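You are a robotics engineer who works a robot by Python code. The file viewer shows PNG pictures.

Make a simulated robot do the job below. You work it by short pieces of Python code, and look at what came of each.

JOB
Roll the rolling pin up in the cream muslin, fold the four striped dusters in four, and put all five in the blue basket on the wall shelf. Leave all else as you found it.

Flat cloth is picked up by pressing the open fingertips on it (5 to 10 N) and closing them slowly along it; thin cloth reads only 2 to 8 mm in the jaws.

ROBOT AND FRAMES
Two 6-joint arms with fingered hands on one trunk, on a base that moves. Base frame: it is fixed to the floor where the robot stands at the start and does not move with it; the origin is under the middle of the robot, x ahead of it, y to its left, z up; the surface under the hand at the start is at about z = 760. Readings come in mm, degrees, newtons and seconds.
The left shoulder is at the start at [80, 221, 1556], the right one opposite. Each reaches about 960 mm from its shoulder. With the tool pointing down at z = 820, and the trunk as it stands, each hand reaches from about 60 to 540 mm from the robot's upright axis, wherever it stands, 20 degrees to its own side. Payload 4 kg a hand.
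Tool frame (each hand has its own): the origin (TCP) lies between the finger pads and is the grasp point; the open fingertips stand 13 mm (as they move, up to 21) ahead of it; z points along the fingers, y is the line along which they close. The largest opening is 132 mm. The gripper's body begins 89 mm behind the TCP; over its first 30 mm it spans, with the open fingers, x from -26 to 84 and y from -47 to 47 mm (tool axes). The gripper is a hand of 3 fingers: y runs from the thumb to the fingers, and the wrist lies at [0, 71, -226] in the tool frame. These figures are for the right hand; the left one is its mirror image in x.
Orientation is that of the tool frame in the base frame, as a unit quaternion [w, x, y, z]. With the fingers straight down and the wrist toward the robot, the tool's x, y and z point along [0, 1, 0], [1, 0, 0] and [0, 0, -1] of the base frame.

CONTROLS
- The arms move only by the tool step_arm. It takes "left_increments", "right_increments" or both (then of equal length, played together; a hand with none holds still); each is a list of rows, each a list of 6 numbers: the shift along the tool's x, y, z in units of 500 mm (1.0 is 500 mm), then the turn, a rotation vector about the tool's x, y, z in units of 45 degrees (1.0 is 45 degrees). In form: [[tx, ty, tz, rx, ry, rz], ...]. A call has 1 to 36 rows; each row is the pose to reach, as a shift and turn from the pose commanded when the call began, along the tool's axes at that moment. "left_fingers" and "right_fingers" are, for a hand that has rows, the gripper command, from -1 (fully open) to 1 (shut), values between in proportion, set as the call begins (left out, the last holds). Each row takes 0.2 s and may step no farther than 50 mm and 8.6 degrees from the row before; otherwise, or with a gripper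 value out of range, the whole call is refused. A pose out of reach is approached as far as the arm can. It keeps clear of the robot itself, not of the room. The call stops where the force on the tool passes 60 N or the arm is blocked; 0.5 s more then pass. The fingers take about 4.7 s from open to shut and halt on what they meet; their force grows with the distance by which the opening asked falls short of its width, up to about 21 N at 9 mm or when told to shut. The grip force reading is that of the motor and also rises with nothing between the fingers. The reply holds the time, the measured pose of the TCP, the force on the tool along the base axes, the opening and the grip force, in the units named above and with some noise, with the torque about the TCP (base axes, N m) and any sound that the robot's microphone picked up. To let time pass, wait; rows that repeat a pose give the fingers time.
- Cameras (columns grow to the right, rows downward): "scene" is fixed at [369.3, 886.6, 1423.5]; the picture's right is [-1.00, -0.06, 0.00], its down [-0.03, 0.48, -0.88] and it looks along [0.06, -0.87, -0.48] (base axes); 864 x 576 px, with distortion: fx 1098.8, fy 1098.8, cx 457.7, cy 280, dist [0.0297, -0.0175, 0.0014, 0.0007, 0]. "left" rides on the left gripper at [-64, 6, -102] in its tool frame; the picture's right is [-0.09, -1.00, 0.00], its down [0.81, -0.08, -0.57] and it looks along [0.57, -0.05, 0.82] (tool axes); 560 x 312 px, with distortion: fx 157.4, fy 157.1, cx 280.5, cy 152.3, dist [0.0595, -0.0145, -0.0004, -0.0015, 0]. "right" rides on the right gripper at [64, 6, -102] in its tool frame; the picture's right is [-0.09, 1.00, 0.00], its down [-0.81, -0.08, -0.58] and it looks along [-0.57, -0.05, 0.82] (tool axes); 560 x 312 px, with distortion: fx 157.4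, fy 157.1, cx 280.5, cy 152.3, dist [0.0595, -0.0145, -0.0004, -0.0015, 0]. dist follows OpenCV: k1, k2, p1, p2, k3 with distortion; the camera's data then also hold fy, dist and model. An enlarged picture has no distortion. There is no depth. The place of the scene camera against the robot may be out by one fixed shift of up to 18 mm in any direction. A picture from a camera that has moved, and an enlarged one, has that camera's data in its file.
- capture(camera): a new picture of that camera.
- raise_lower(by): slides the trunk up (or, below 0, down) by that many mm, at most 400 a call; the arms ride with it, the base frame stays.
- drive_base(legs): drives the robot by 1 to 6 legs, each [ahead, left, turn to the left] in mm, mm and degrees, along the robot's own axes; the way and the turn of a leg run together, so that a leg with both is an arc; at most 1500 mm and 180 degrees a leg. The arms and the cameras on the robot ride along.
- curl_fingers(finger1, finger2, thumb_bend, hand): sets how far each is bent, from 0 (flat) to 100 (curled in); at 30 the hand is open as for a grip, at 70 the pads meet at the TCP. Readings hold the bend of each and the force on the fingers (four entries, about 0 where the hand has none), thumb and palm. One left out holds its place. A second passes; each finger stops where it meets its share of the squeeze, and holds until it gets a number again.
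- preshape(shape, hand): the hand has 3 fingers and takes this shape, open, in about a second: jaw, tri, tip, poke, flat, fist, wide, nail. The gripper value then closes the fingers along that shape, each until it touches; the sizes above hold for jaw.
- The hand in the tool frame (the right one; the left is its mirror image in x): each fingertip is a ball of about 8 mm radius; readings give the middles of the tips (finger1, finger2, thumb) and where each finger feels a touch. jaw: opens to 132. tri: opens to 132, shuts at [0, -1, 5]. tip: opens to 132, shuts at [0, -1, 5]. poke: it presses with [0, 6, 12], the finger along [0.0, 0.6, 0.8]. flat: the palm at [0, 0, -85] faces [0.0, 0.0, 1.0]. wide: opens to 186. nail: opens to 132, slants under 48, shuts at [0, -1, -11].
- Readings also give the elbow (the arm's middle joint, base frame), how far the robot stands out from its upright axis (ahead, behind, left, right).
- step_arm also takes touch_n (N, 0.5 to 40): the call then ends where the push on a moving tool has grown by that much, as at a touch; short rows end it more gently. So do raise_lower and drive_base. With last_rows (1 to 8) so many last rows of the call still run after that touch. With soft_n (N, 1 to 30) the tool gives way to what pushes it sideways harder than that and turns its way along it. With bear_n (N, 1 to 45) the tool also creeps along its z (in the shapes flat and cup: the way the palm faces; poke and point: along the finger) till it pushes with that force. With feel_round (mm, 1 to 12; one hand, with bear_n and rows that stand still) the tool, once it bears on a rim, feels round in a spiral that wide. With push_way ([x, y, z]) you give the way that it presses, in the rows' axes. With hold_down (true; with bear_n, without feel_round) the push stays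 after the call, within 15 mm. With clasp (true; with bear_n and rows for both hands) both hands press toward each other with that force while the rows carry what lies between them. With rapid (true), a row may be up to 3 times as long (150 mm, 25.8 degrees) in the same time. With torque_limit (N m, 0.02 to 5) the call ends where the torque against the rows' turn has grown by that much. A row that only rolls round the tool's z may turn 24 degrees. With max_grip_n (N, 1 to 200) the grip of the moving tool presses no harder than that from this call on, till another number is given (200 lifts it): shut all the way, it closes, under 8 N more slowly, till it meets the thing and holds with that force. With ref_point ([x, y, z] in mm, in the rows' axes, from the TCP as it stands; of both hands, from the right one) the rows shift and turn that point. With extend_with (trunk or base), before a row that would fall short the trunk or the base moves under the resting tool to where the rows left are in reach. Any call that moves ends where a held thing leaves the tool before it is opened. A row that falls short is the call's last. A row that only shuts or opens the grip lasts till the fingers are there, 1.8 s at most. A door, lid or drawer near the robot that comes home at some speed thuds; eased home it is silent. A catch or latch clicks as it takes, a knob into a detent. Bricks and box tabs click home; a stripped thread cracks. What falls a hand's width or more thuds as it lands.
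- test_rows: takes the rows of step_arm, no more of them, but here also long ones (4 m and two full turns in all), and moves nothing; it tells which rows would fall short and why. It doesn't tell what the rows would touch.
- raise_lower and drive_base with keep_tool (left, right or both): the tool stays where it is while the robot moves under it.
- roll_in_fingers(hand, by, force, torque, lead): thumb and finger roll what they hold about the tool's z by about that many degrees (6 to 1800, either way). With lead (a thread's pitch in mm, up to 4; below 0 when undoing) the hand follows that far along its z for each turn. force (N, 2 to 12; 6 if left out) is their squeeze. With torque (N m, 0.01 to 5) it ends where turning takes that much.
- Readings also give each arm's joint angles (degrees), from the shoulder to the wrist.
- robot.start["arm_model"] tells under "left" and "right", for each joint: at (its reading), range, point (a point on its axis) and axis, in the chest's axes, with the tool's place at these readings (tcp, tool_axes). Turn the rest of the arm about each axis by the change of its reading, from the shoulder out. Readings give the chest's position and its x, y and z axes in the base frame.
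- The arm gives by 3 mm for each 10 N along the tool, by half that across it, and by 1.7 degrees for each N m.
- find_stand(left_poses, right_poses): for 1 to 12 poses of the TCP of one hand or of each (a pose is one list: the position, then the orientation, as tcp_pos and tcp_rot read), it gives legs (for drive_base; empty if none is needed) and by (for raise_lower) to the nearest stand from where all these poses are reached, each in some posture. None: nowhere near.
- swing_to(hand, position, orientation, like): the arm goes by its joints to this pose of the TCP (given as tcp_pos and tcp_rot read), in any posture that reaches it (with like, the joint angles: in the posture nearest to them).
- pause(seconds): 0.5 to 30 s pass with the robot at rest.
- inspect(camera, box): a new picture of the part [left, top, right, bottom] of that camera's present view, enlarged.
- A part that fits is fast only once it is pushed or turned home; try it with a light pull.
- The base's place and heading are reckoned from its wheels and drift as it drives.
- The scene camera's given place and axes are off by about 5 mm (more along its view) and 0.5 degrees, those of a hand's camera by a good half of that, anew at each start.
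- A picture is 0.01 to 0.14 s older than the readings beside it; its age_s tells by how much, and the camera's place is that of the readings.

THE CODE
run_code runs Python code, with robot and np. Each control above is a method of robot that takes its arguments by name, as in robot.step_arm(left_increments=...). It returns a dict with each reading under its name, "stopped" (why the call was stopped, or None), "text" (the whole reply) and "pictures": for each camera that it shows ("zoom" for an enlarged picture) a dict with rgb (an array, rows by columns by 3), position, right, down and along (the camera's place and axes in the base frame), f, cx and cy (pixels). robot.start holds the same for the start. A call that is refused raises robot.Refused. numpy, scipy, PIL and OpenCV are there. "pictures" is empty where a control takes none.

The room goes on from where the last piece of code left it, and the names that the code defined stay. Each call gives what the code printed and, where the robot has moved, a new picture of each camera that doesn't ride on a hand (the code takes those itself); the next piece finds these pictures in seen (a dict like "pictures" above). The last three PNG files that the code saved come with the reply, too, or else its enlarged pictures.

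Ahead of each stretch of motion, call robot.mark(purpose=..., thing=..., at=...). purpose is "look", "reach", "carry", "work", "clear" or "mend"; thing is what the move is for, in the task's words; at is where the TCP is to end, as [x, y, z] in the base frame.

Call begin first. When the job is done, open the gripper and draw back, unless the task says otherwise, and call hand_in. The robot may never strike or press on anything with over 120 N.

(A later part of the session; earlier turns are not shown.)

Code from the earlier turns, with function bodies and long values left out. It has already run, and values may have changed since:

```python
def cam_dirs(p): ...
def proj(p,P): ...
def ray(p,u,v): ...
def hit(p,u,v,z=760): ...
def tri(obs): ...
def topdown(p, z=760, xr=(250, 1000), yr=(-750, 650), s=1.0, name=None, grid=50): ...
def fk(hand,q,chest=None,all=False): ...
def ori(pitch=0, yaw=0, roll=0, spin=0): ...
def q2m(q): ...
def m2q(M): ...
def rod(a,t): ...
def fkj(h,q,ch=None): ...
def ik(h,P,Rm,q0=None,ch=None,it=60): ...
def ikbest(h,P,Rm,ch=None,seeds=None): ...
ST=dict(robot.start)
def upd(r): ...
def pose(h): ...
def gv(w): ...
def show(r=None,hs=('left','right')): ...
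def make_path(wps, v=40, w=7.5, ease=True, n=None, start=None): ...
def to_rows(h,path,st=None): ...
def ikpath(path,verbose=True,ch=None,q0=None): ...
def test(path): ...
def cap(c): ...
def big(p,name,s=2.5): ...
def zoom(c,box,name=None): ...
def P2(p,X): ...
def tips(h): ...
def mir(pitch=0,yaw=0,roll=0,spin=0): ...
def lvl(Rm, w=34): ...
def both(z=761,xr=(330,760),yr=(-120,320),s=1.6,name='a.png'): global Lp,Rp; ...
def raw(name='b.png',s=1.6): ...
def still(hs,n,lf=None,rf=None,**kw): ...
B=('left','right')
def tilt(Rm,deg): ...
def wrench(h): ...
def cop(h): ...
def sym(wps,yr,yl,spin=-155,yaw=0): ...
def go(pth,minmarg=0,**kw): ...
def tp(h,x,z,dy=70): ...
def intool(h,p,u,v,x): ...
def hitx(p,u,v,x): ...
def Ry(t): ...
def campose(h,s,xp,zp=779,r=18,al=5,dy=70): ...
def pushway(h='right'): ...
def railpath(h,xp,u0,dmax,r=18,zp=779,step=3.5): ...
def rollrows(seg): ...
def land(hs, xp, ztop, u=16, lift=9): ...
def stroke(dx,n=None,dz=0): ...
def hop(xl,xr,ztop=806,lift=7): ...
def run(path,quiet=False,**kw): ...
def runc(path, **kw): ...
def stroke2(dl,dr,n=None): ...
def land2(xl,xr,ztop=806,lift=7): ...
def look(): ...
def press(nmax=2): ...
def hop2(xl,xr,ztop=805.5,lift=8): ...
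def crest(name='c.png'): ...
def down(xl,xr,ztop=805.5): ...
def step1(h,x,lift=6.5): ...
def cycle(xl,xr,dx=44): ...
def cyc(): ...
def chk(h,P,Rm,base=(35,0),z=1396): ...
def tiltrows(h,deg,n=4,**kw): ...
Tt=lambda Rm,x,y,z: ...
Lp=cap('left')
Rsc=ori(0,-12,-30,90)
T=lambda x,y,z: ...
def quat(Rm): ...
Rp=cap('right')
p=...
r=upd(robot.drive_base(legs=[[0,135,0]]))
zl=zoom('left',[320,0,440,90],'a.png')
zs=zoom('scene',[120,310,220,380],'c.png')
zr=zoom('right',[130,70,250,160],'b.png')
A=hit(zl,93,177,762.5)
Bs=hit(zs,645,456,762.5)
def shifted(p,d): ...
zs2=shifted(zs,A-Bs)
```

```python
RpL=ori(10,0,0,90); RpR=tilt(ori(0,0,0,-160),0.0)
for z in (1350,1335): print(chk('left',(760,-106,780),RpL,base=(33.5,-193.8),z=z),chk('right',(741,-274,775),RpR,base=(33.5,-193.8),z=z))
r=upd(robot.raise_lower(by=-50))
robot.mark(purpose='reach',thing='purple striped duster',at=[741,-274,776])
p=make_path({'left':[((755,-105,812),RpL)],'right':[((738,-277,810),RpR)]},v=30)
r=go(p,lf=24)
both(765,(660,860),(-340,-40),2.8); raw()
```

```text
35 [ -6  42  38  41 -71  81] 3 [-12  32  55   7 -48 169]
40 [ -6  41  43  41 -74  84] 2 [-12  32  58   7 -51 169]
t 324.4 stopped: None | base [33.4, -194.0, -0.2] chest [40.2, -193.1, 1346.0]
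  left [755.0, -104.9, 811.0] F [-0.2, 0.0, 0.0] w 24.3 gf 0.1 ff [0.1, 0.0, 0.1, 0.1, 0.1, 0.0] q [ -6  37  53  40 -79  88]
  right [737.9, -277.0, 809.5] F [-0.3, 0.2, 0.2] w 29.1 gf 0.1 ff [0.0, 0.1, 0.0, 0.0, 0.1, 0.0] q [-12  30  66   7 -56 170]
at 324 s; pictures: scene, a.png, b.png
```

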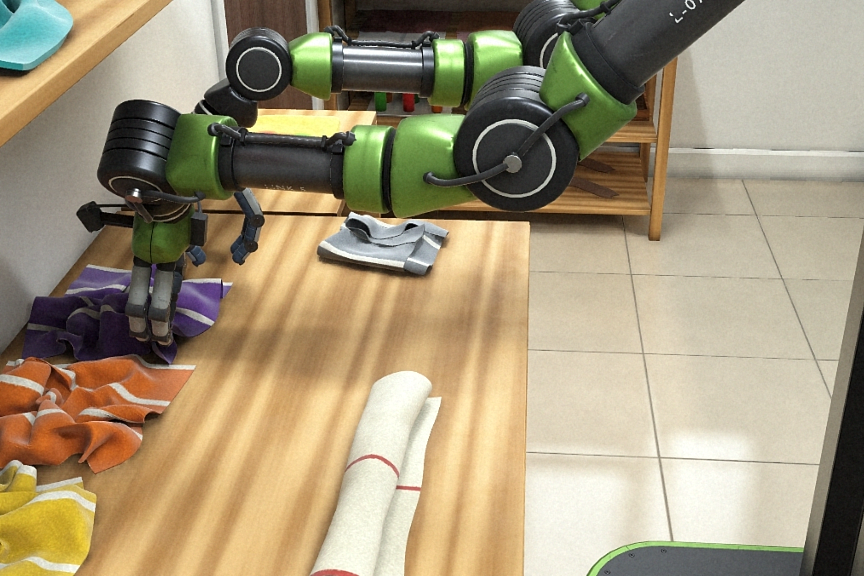

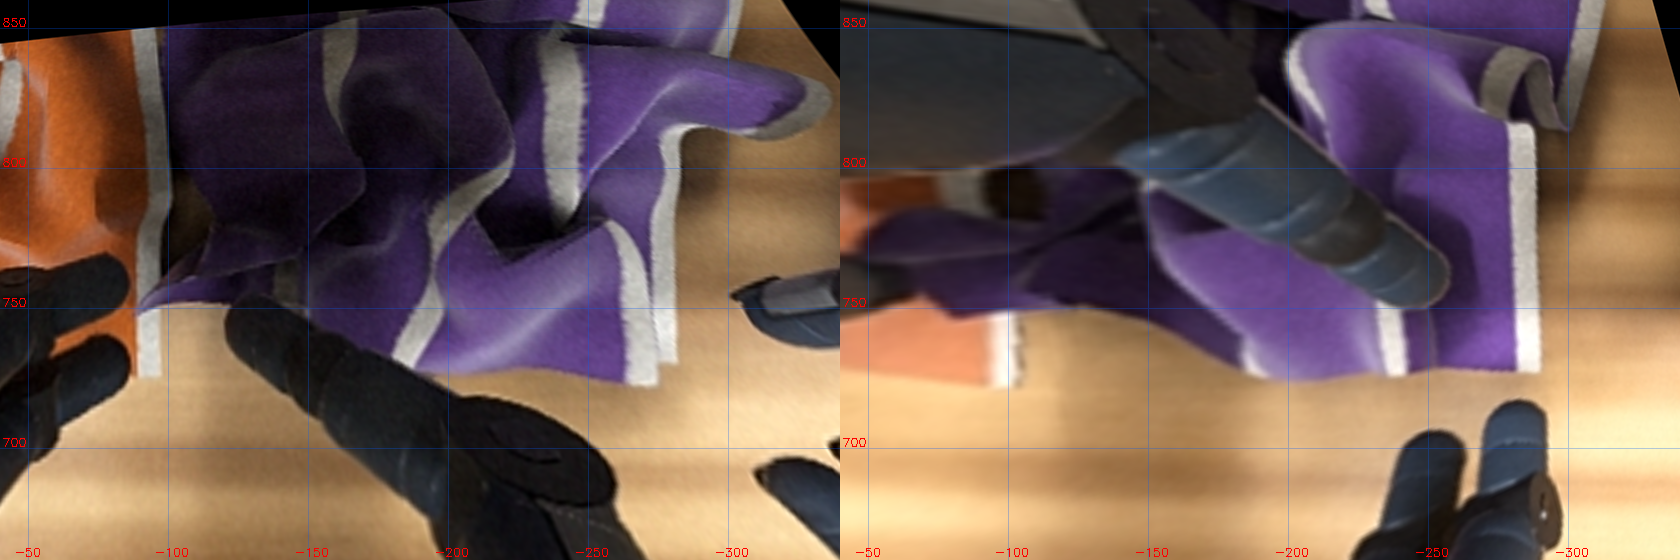

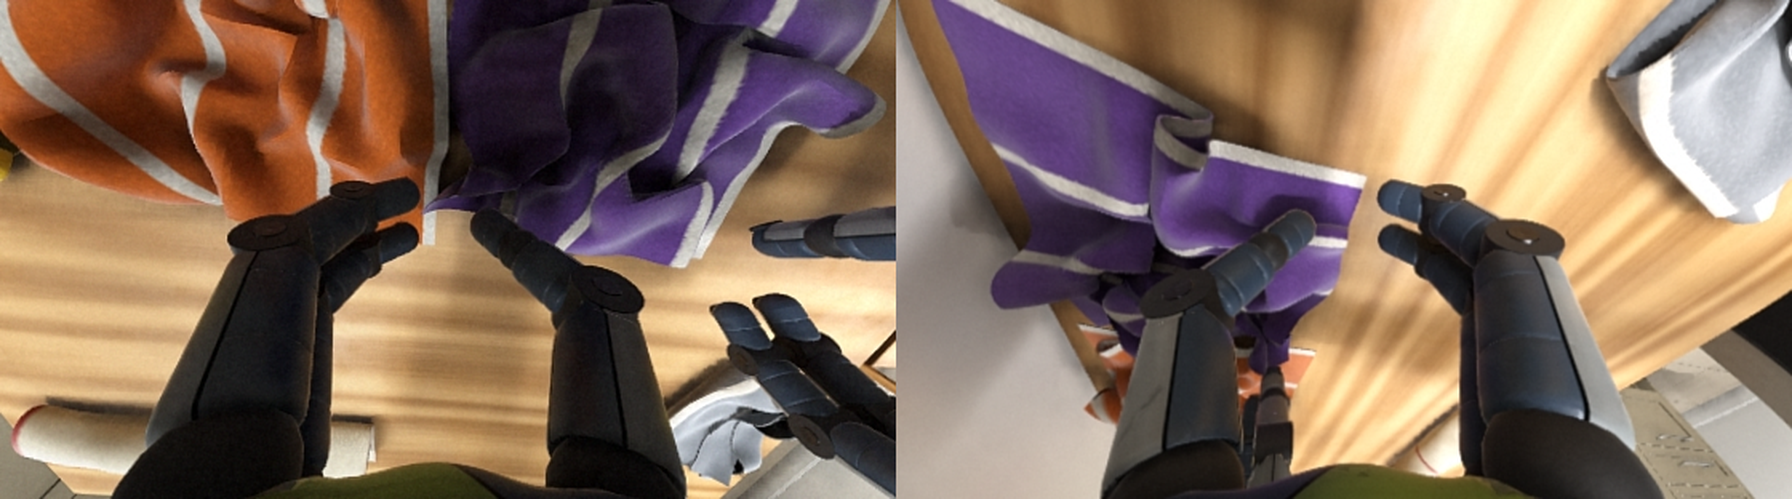

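```python
p=make_path({'left':[((759,-105,780),RpL)],'right':[((740,-275,777),RpR)]},v=12,ease=False)
r=go(p,quiet=True)
Z0={h:wrench(h) for h in B}
r=still(['left'],1,lf=0)
r=still(['right'],5,bear_n=9); print(cop('right'),tips('right').round(1))
zl=zoom('left',[225,85,345,175],'a.png'); zr=zoom('right',[205,85,355,185],'b.png'); zs=zoom('scene',[110,300,220,380],'c.png')
```

```text
t 327.7 stopped: None | base [33.4, -194.0, -0.2] chest [40.1, -193.1, 1346.0]
  left [759.2, -104.7, 780.0] F [0.2, 0.2, 0.4] w 0.0 gf 20.5 ff [0.0, 0.0, 0.0, 0.0, 0.0, 0.0] q [ -6  39  44  40 -74  84]
t 329.0 stopped: None | base [33.4, -194.0, -0.2] chest [38.8, -193.1, 1346.0]
  right [740.9, -274.8, 774.9] F [-0.8, -0.6, 8.8] w 30.1 gf 0.1 ff [0.7, 1.7, 0.0, 0.0, 0.0, 0.0] q [-12  31  58   6 -49 170]
{'f': array([ 0.5,  1.2, -8.1]), 'm': array([0.109, 0.05 , 0.021]), 'y': np.float64(-15.5), 'x': np.float64(5.4)} [[ 724.6 -294.4  769.7]
 [ 715.3 -271.4  770.2]
 [ 763.  -266.3  771.2]]
at 329 s; pictures: scene, a.png, b.png, c.png
```

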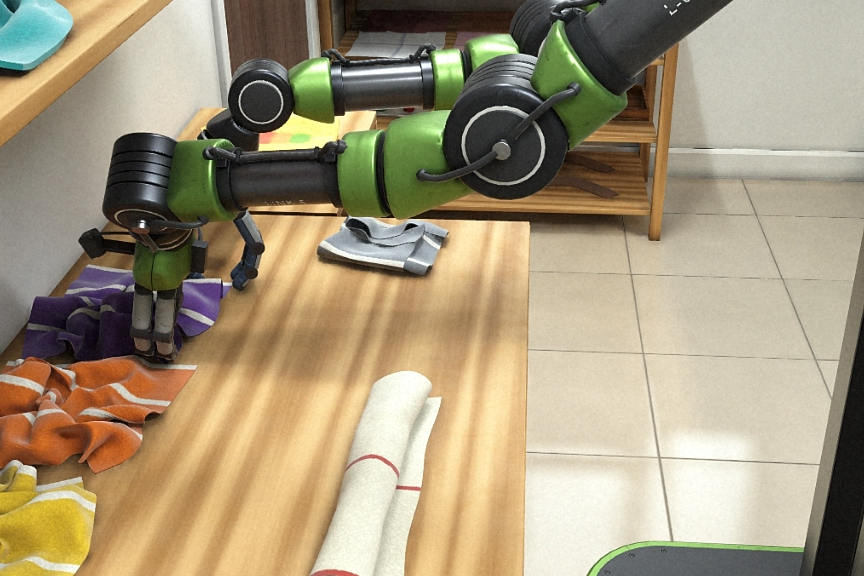

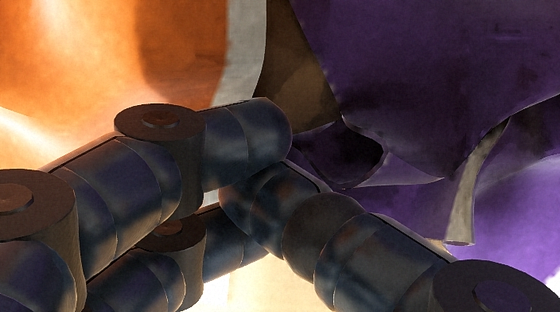

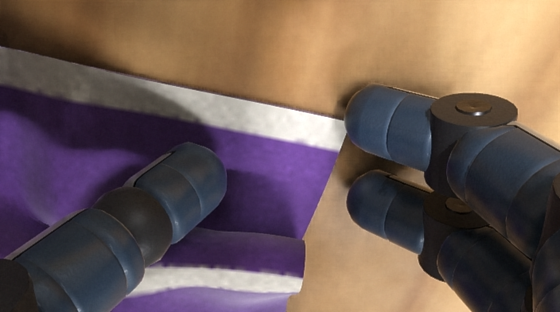

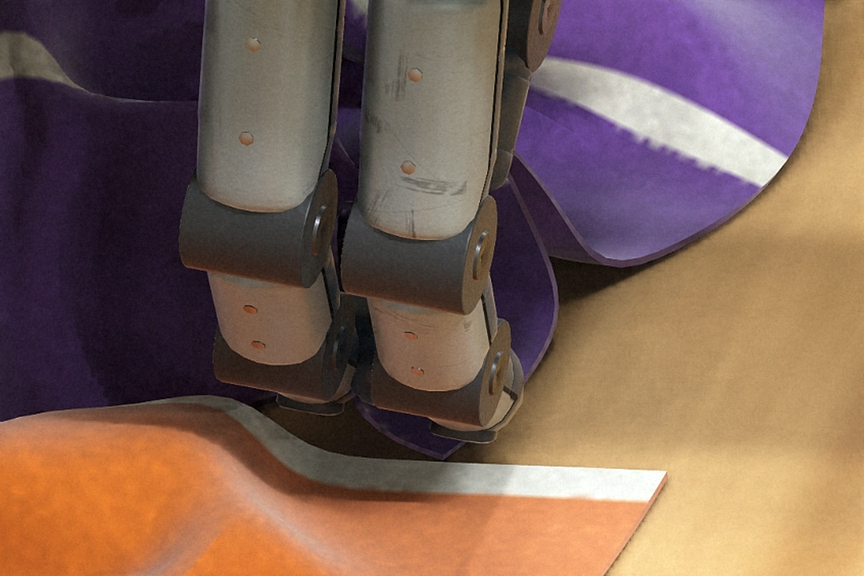

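```python
r=still(['right'],7,rf=0,bear_n=9); print(ST['right_fingertips'])
robot.mark(purpose='mend',thing='purple striped duster',at=[755,-110,800])
p=make_path({'left':[((755,-110,803),RpL)]},v=6,ease=False)
r=run(p,lf=30)
zl=zoom('left',[225,85,345,175],'a.png'); zr=zoom('right',[205,85,355,185],'b.png'); zs=zoom('scene',[110,300,220,380],'c.png')
```

```text
t 332.4 stopped: None | base [33.4, -194.0, -0.2] chest [38.5, -193.1, 1346.0]
  right [740.4, -274.9, 773.3] F [-1.8, -1.0, 8.8] w 0.0 gf 20.6 ff [0.0, 7.5, 0.0, 0.0, 0.0, 0.0] q [-12  31  58   6 -49 170]
[[11.8, -0.4, 4.0], [-13.0, 2.6, 3.8], [-0.2, -5.2, 2.0]]
t 333.7 stopped: None | base [33.4, -194.0, -0.2] chest [38.5, -193.2, 1346.0]
  left [755.3, -110.0, 802.6] F [0.2, 0.4, 0.0] w 29.2 gf 0.1 ff [0.0, 0.1, 0.1, 0.1, 0.1, 0.0] q [ -6  38  51  40 -77  87]
at 334 s; pictures: scene, a.png, b.png, c.png
```

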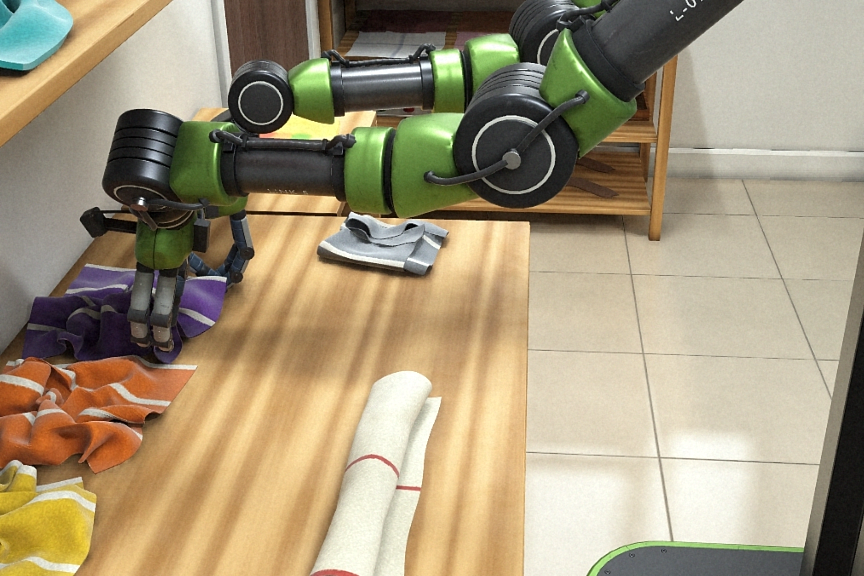

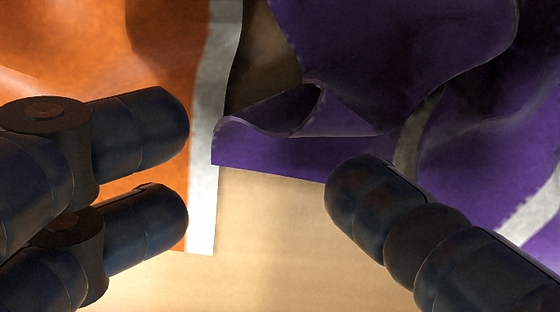

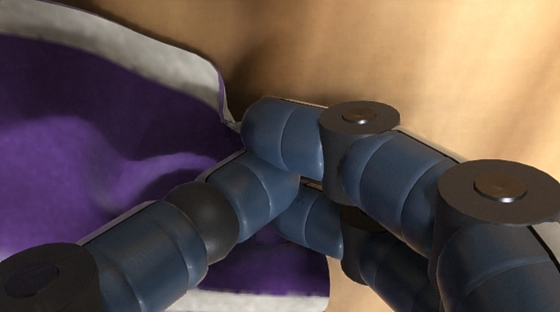

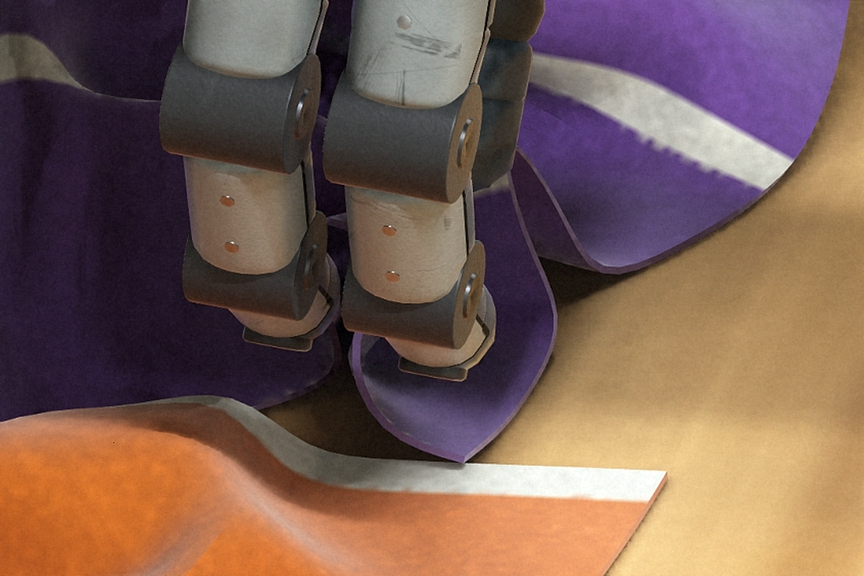

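```python
zs=zoom('scene',[165,235,275,315],'c.png')
Lp=cap('left'); uv=proj(Lp,np.array([[740,-275,772.]]))[0]; print(uv)
zl=zoom('left',[int(uv[0])-50,int(uv[1])-35,int(uv[0])+50,int(uv[1])+35],'a.png')
zr=zoom('right',[235,105,335,205],'b.png')
```

```text
[443.80166968 159.30866297]
at 334 s; pictures: c.png, a.png, b.png
```

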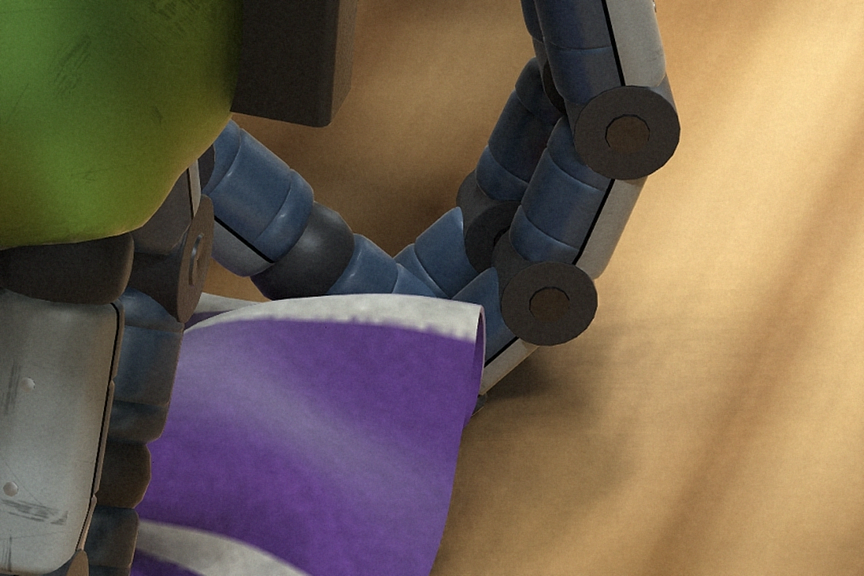

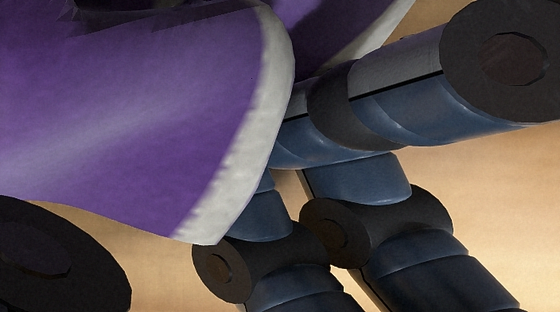

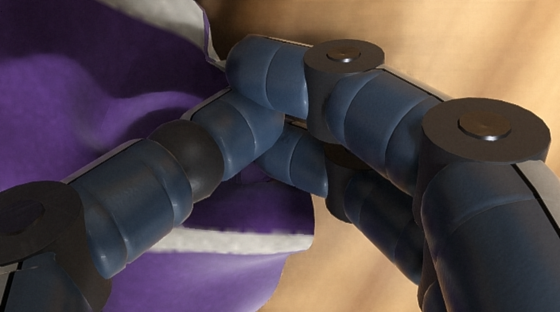

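```python
robot.mark(purpose='mend',thing='purple striped duster',at=[742,-278,800])
p=make_path({'right':[((742,-278,803),RpR)]},v=7,ease=False)
r=run(p,rf=40)
both(763,(700,830),(-320,-70),3.4)
zr=zoom('right',[185,65,355,185],'b.png'); zs=zoom('scene',[165,245,275,325],'c.png')
```

```text
t 335.3 stopped: None | base [33.4, -194.0, -0.2] chest [40.0, -193.2, 1346.0]
  right [741.9, -278.2, 798.7] F [-0.1, 0.5, -0.3] w 39.4 gf 0.0 ff [0.0, 0.0, 0.0, 0.1, 0.0, 0.0] q [-12  31  63   7 -54 169]
at 335 s; pictures: scene, a.png, b.png, c.png
```

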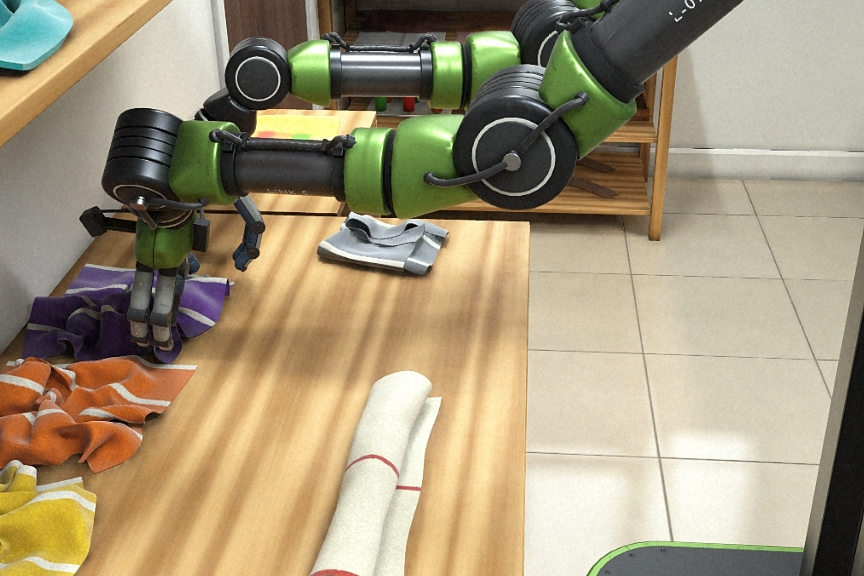

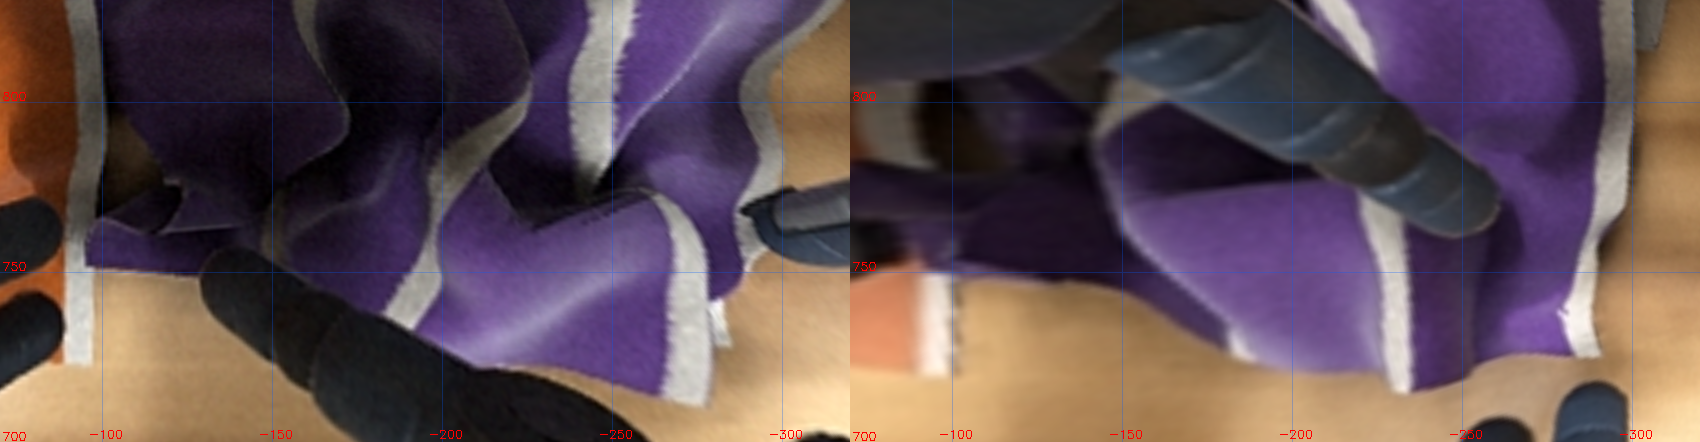

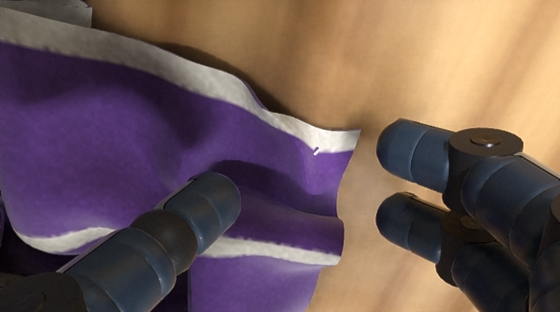

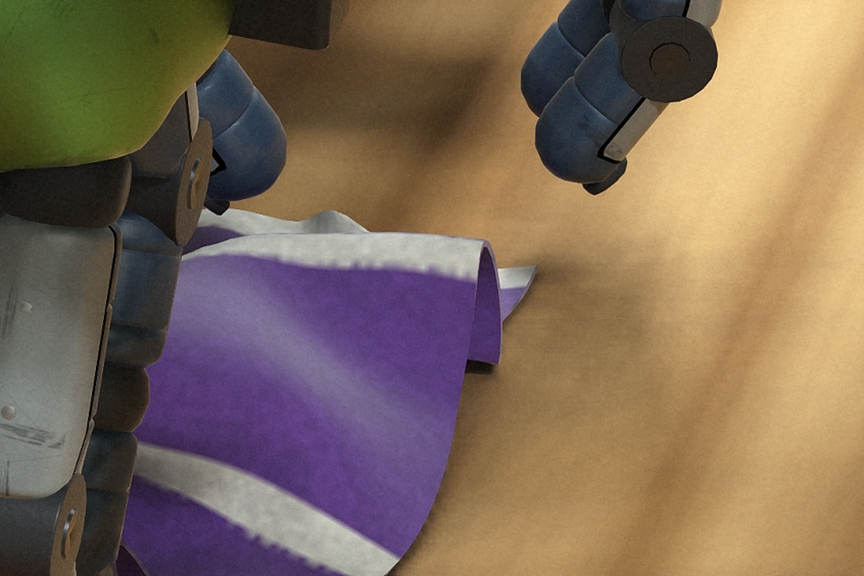

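```python
zl0=zoom('left',[245,85,345,155],'a.png')
robot.mark(purpose='reach',thing='purple striped duster',at=[760,-270,776])
RpL=ori(0,0,0,158); RpR=tilt(ori(0,0,0,-160),-0.4)
p=make_path({'left':[((765,-114,818),ori(5,0,0,122)),((775,-119,816),RpL)],'right':[((752,-273,800),RpR),((760,-270,790),RpR)]},v=20)
r=go(p,lf=34)
zl1=zoom('left',[215,85,355,185],'b.png'); zs=zoom('scene',[110,300,220,380],'c.png')
```

```text
t 338.1 stopped: None | base [33.4, -194.0, -0.2] chest [40.2, -193.3, 1346.0]
  left [775.2, -119.4, 815.8] F [0.1, 0.5, -0.5] w 32.9 gf 0.0 ff [0.0, 0.0, 0.1, 0.1, 0.0, 0.1] q [-11  38  54   8 -52 167]
  right [760.2, -270.3, 789.9] F [0.1, 0.3, 0.0] w 39.4 gf 0.1 ff [0.0, 0.0, 0.0, 0.1, 0.0, 0.1] q [-12  36  53   6 -50 170]
at 338 s; pictures: scene, a.png, b.png, c.png
```

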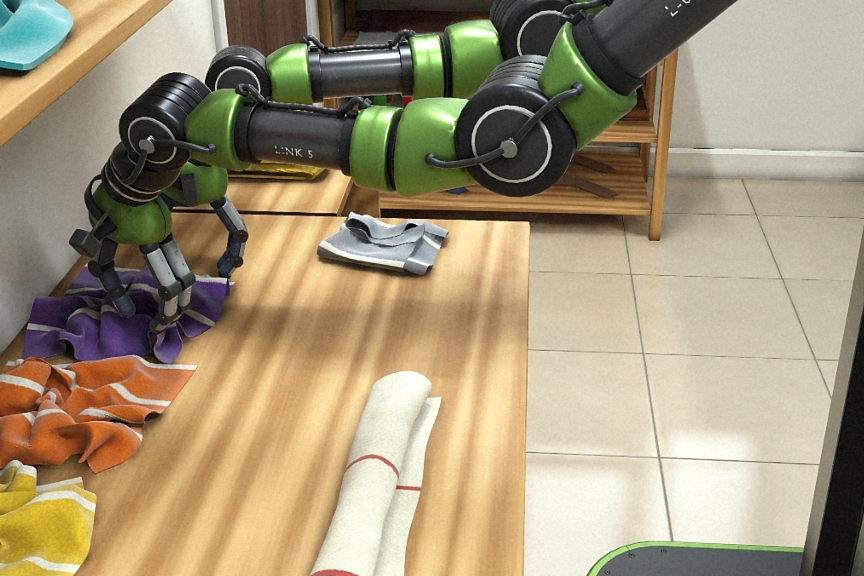

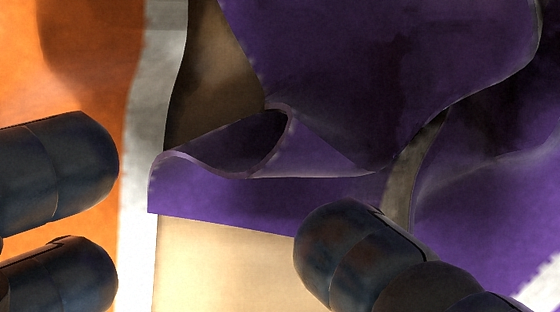

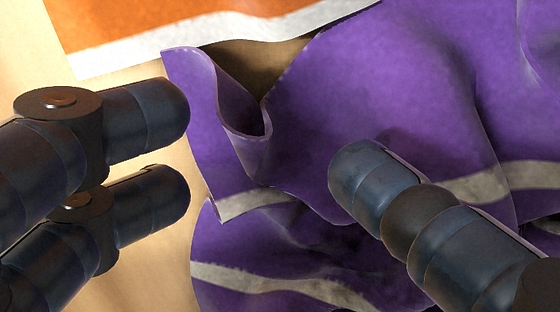

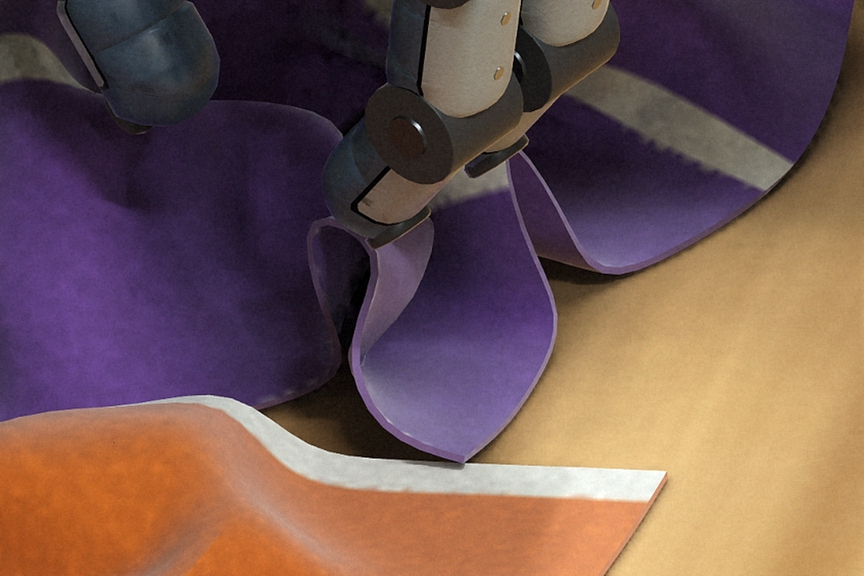

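```python
for nm,a,b in (('tip',(148,212),(162,52)),('crest end',(377,172),(255,185)),('arch top',(290,112),(266,138)),('wall top',(250,176),(226,128))):
    P,e=tri([(zl0,*a),(zl1,*b)]); print(nm,P.round(1),np.round(e,1))
A=hit(zl1,78,80,762.5); Bs=hit(zs,666,471,762.5); zs2=shifted(zs,A-Bs); print(A,Bs)
for nm,a,b in (('tip',(162,52),(464,461)),('arch top',(262,139),(328,218)),('wall',(219,115),(374,268))):
    P,e=tri([(zl1,*a),(zs2,*b)]); print(nm,P.round(1),np.round(e,1))
print(tips('left').round(1))
```

```text
tip [748.4 -95.6 758.1] [1.3 1.3]
crest end [ 765.8 -141.8  775.4] [1.6 1.6]
arch top [ 776.7 -121.4  784.8] [2.5 2.5]
wall top [ 765.1 -115.7  783.2] [1.5 1.5]
[718.61980849 -95.37331066 762.5       ] [ 716.57687032 -100.71484692  762.5       ]
tip [749.  -94.3 764. ] [0.3 0.3]
arch top [ 774.1 -118.6  791.2] [0.1 0.1]
wall [ 764.4 -109.3  788.4] [0.2 0.2]
[[ 756.2  -99.1  810.5]
 [ 747.4 -120.8  809.9]
 [ 799.8 -128.9  812.2]]
at 338 s; pictures: none, as the robot has not moved
```

```python
p=make_path({'left':[((769,-121,779),RpL)],'right':[((760,-270,777),RpR)]},v=11,ease=False)
r=go(p,quiet=True,lf=26)
Z0={h:wrench(h) for h in B}
r=still(['left'],1,lf=0); print(ST['left_fingertips'])
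r=still(['right'],5,bear_n=9); print(cop('right'),tips('right').round(1))
zl=zoom('left',[225,85,345,175],'a.png'); zr=zoom('right',[205,85,355,185],'b.png'); zs=zoom('scene',[110,300,220,380],'c.png')
```

```text
t 341.2 stopped: None | base [33.4, -194.0, -0.2] chest [40.1, -193.3, 1346.0]
  left [769.1, -120.9, 779.0] F [0.2, 0.2, 0.1] w 0.0 gf 21.0 ff [0.0, 0.0, 0.0, 0.1, 0.1, 0.0] q [-12  37  48   9 -46 166]
[[-12.0, 4.4, 6.2], [12.6, 5.5, 5.5], [0.0, -8.9, 5.2]]
t 342.4 stopped: None | base [33.4, -194.0, -0.2] chest [38.4, -193.2, 1346.1]
  right [760.8, -270.0, 775.3] F [-1.8, -0.2, 10.3] w 39.8 gf 0.0 ff [0.0, 0.0, 0.0, 0.0, 0.1, 0.0] q [-12  36  49   7 -46 169]
{'f': array([-0.3,  1.9, -9.7]), 'm': array([-0.112,  0.045,  0.01 ]), 'y': np.float64(8.9), 'x': np.float64(5.1)} [[ 737.4 -290.8  770.8]
 [ 730.6 -268.5  770.7]
 [ 787.6 -259.6  770.9]]
at 342 s; pictures: scene, a.png, b.png, c.png
```

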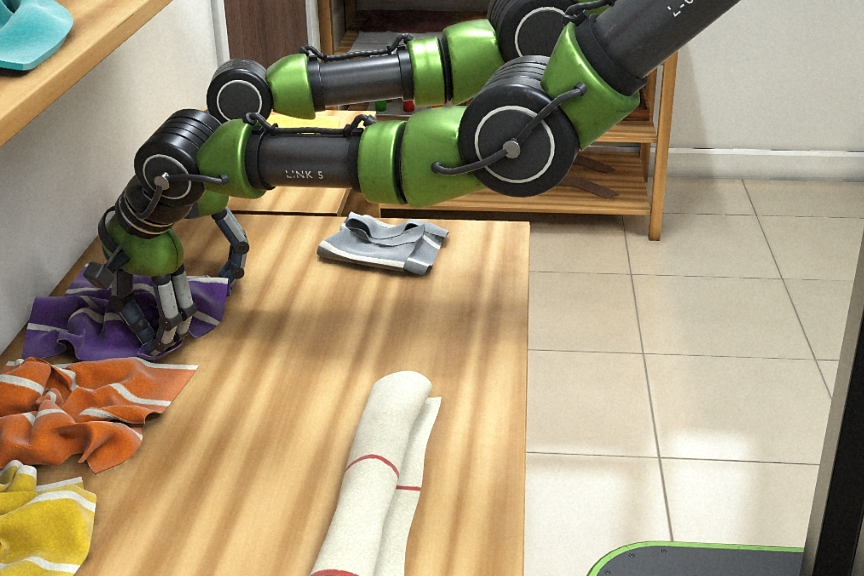

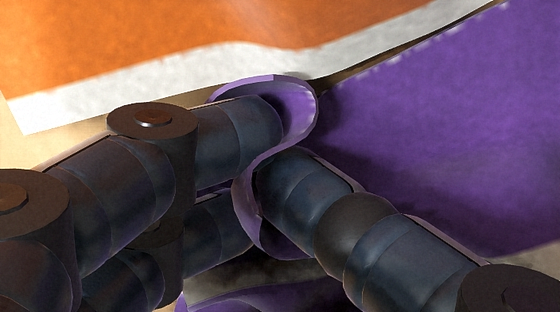

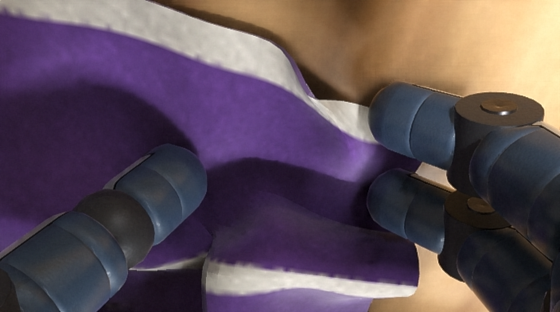

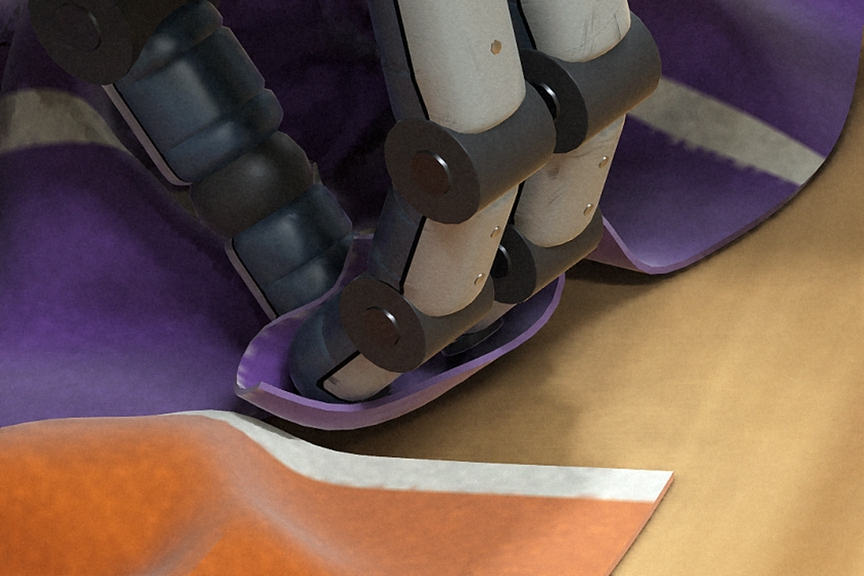

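```python
r=still(['right'],7,rf=0,bear_n=9); print(ST['right_fingertips'])
zr=zoom('right',[205,85,355,185],'b.png'); zs=zoom('scene',[165,245,275,325],'c.png')
```

```text
t 346.4 stopped: None | base [33.4, -194.0, -0.2] chest [38.8, -193.2, 1346.0]
  right [760.9, -269.4, 775.2] F [-0.5, -0.3, 8.9] w 0.1 gf 20.7 ff [0.0, 0.0, 0.0, 0.0, 0.1, 0.0] q [-12  36  49   7 -46 169]
[[12.1, 4.9, 4.6], [-12.7, 6.2, 4.7], [0.2, -10.4, 4.0]]
at 346 s; pictures: scene, b.png, c.png
```

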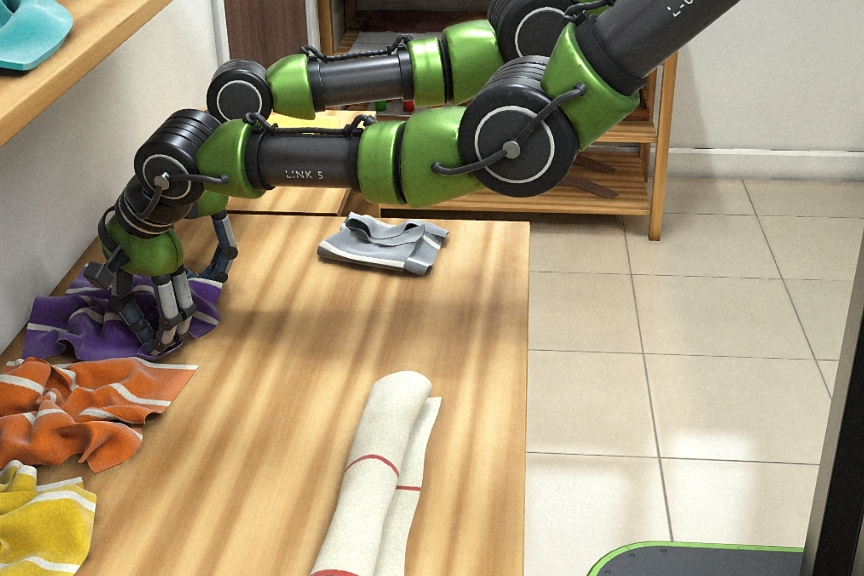

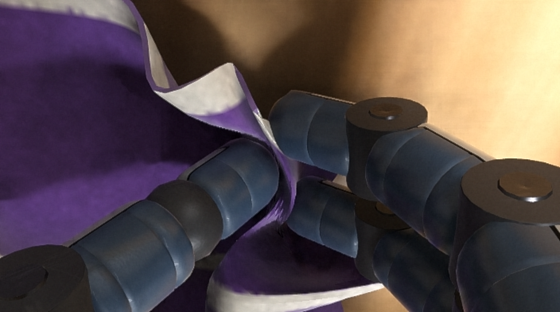

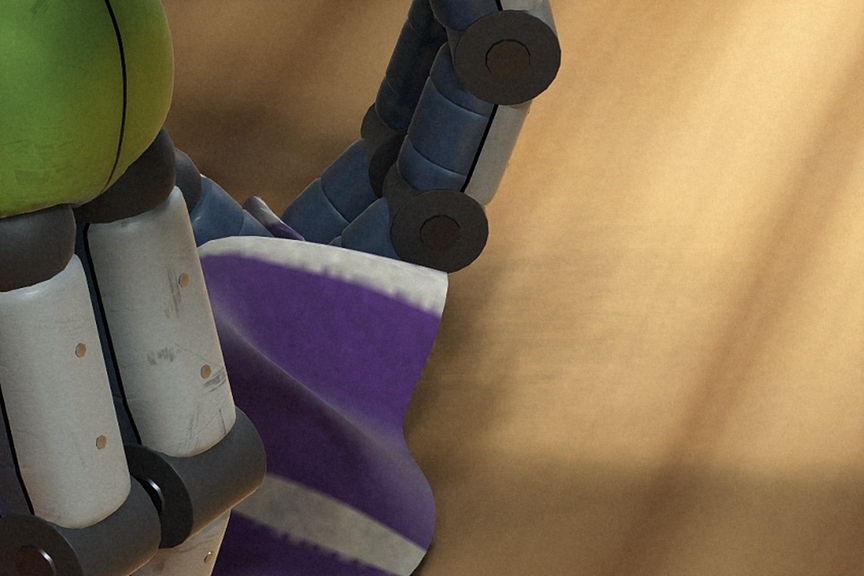

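```python
robot.mark(purpose='work',thing='purple striped duster',at=[535,-300,885])
RR=ori(0,0,0,-146); RL=ori(0,0,0,146)
p=make_path({'right':[((756,-272,799),ori(0,0,0,-158)),((680,-295,843),ori(0,0,0,-152)),((535,-300,888),RR)],'left':[((762,-120,799),ori(0,0,0,157)),((680,-112,840),ori(0,0,0,152)),((535,-87,885),RL)]},v=[12,26,30])
ikpath(p)
r=runc(p); show(r)
both(761,(480,800),(-380,0),2.2); raw()
zs=zoom('scene',[150,170,440,400],'c.png')
```

```text
right rows 13 min margin 4 at 0 max err 0.0 max dq 9 q_end [-12   3 117  14 -83 161] wrist end [ 476. -340. 1114.] wrist xmax [ 695. -293. 1005.]
left rows 13 min margin 6 at 0 max err 0.1 max dq 9 q_end [-11   2 117  14 -82 161] wrist end [ 476.  -47. 1111.] wrist xmax [ 703.  -94. 1008.]
t 349.5 stopped: None | base [33.4, -194.0, -0.2] chest [37.8, -193.3, 1346.0]
  left [535.3, -86.6, 885.2] F [0.1, 0.0, -0.7] w 0.0 gf 20.8 ff [0.0, 0.1, 0.0, 0.1, 0.0, 0.1] q [-12   2 118  14 -82 161]
  right [534.3, -301.5, 885.1] F [0.1, 0.5, 0.2] w 0.0 gf 21.3 ff [0.0, 0.0, 0.0, 0.0, 0.1, 0.0] q [-12   2 118  14 -83 161]
at 350 s; pictures: scene, a.png, b.png, c.png
```

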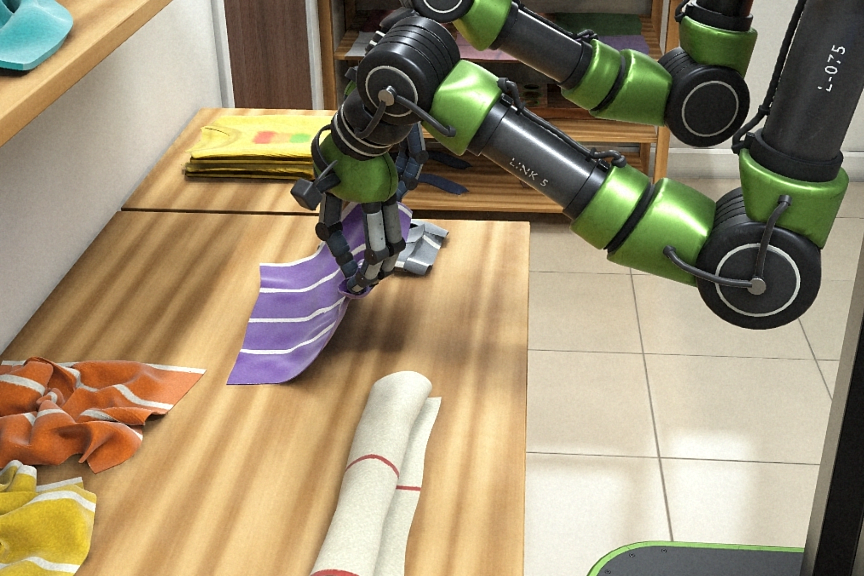

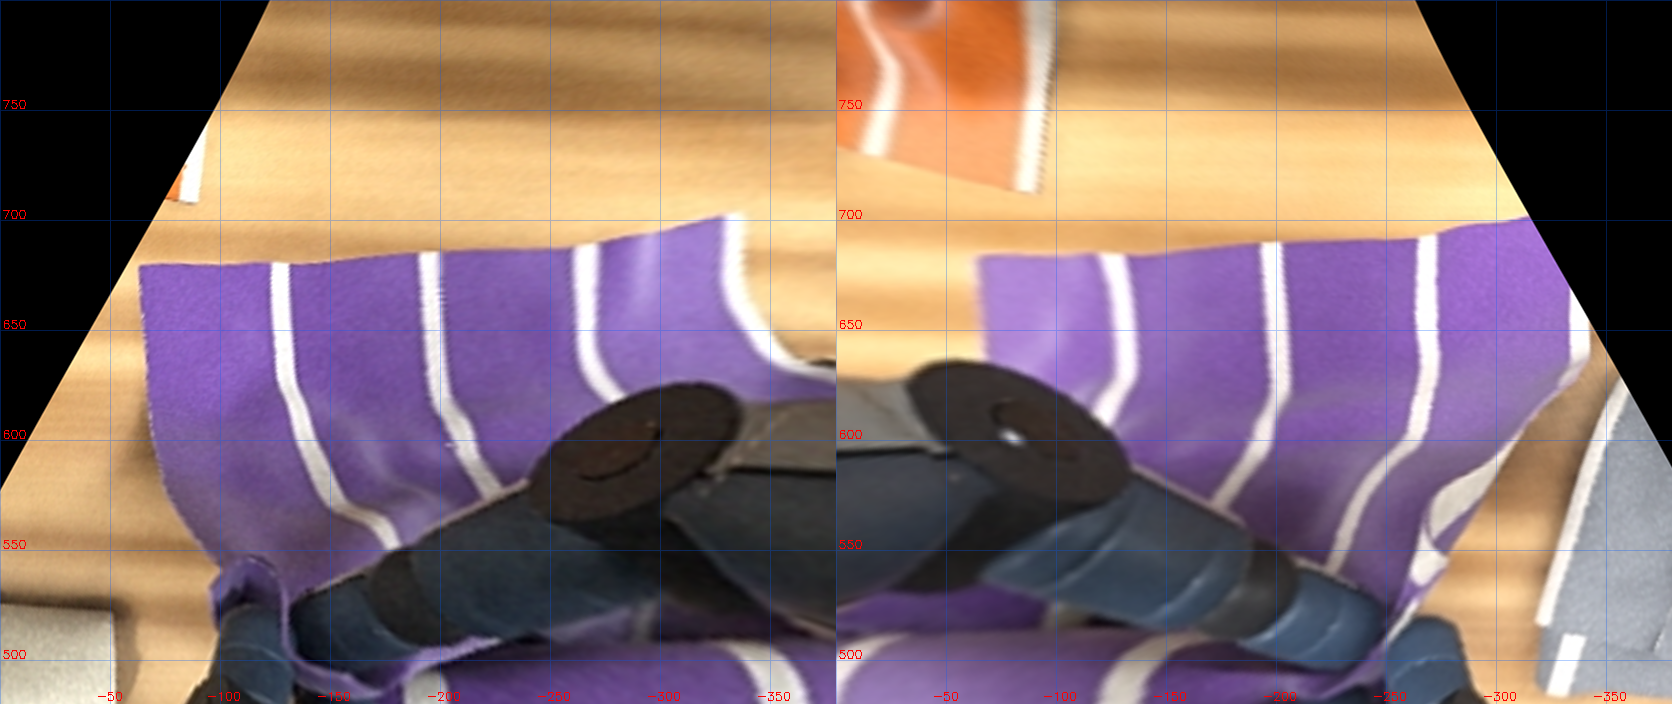

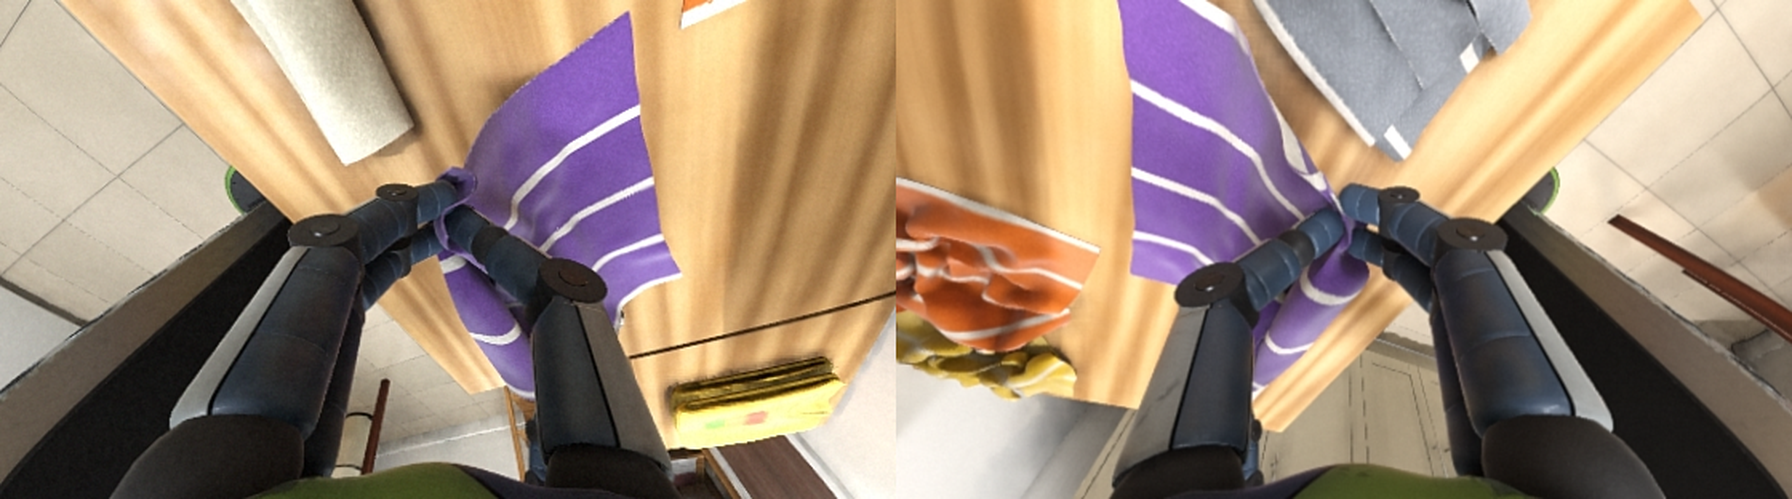

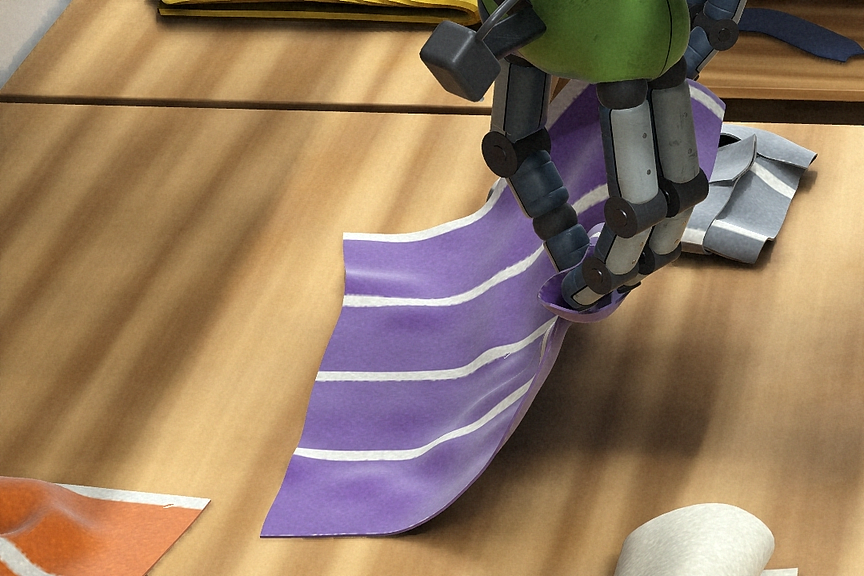

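```python
r=upd(robot.raise_lower(by=125)); show(r)
both(761,(440,760),(-380,0),2.2); raw()
zs=zoom('scene',[230,100,530,400],'c.png')
```

```text
t 351.5 stopped: None | base [33.4, -194.0, -0.2] chest [37.7, -193.3, 1470.8]
  left [535.0, -87.1, 1009.3] F [0.2, 0.5, -0.8] w 0.0 gf 20.8 ff [0.1, 0.0, 0.0, 0.0, 0.1, 0.0] q [-12   2 118  14 -82 161]
  right [533.7, -301.6, 1008.5] F [-0.1, 0.2, -0.4] w 0.0 gf 20.5 ff [0.0, 0.0, 0.1, 0.0, 0.0, 0.0] q [-12   2 118  14 -83 161]
at 353 s; pictures: scene, a.png, b.png, c.png
```

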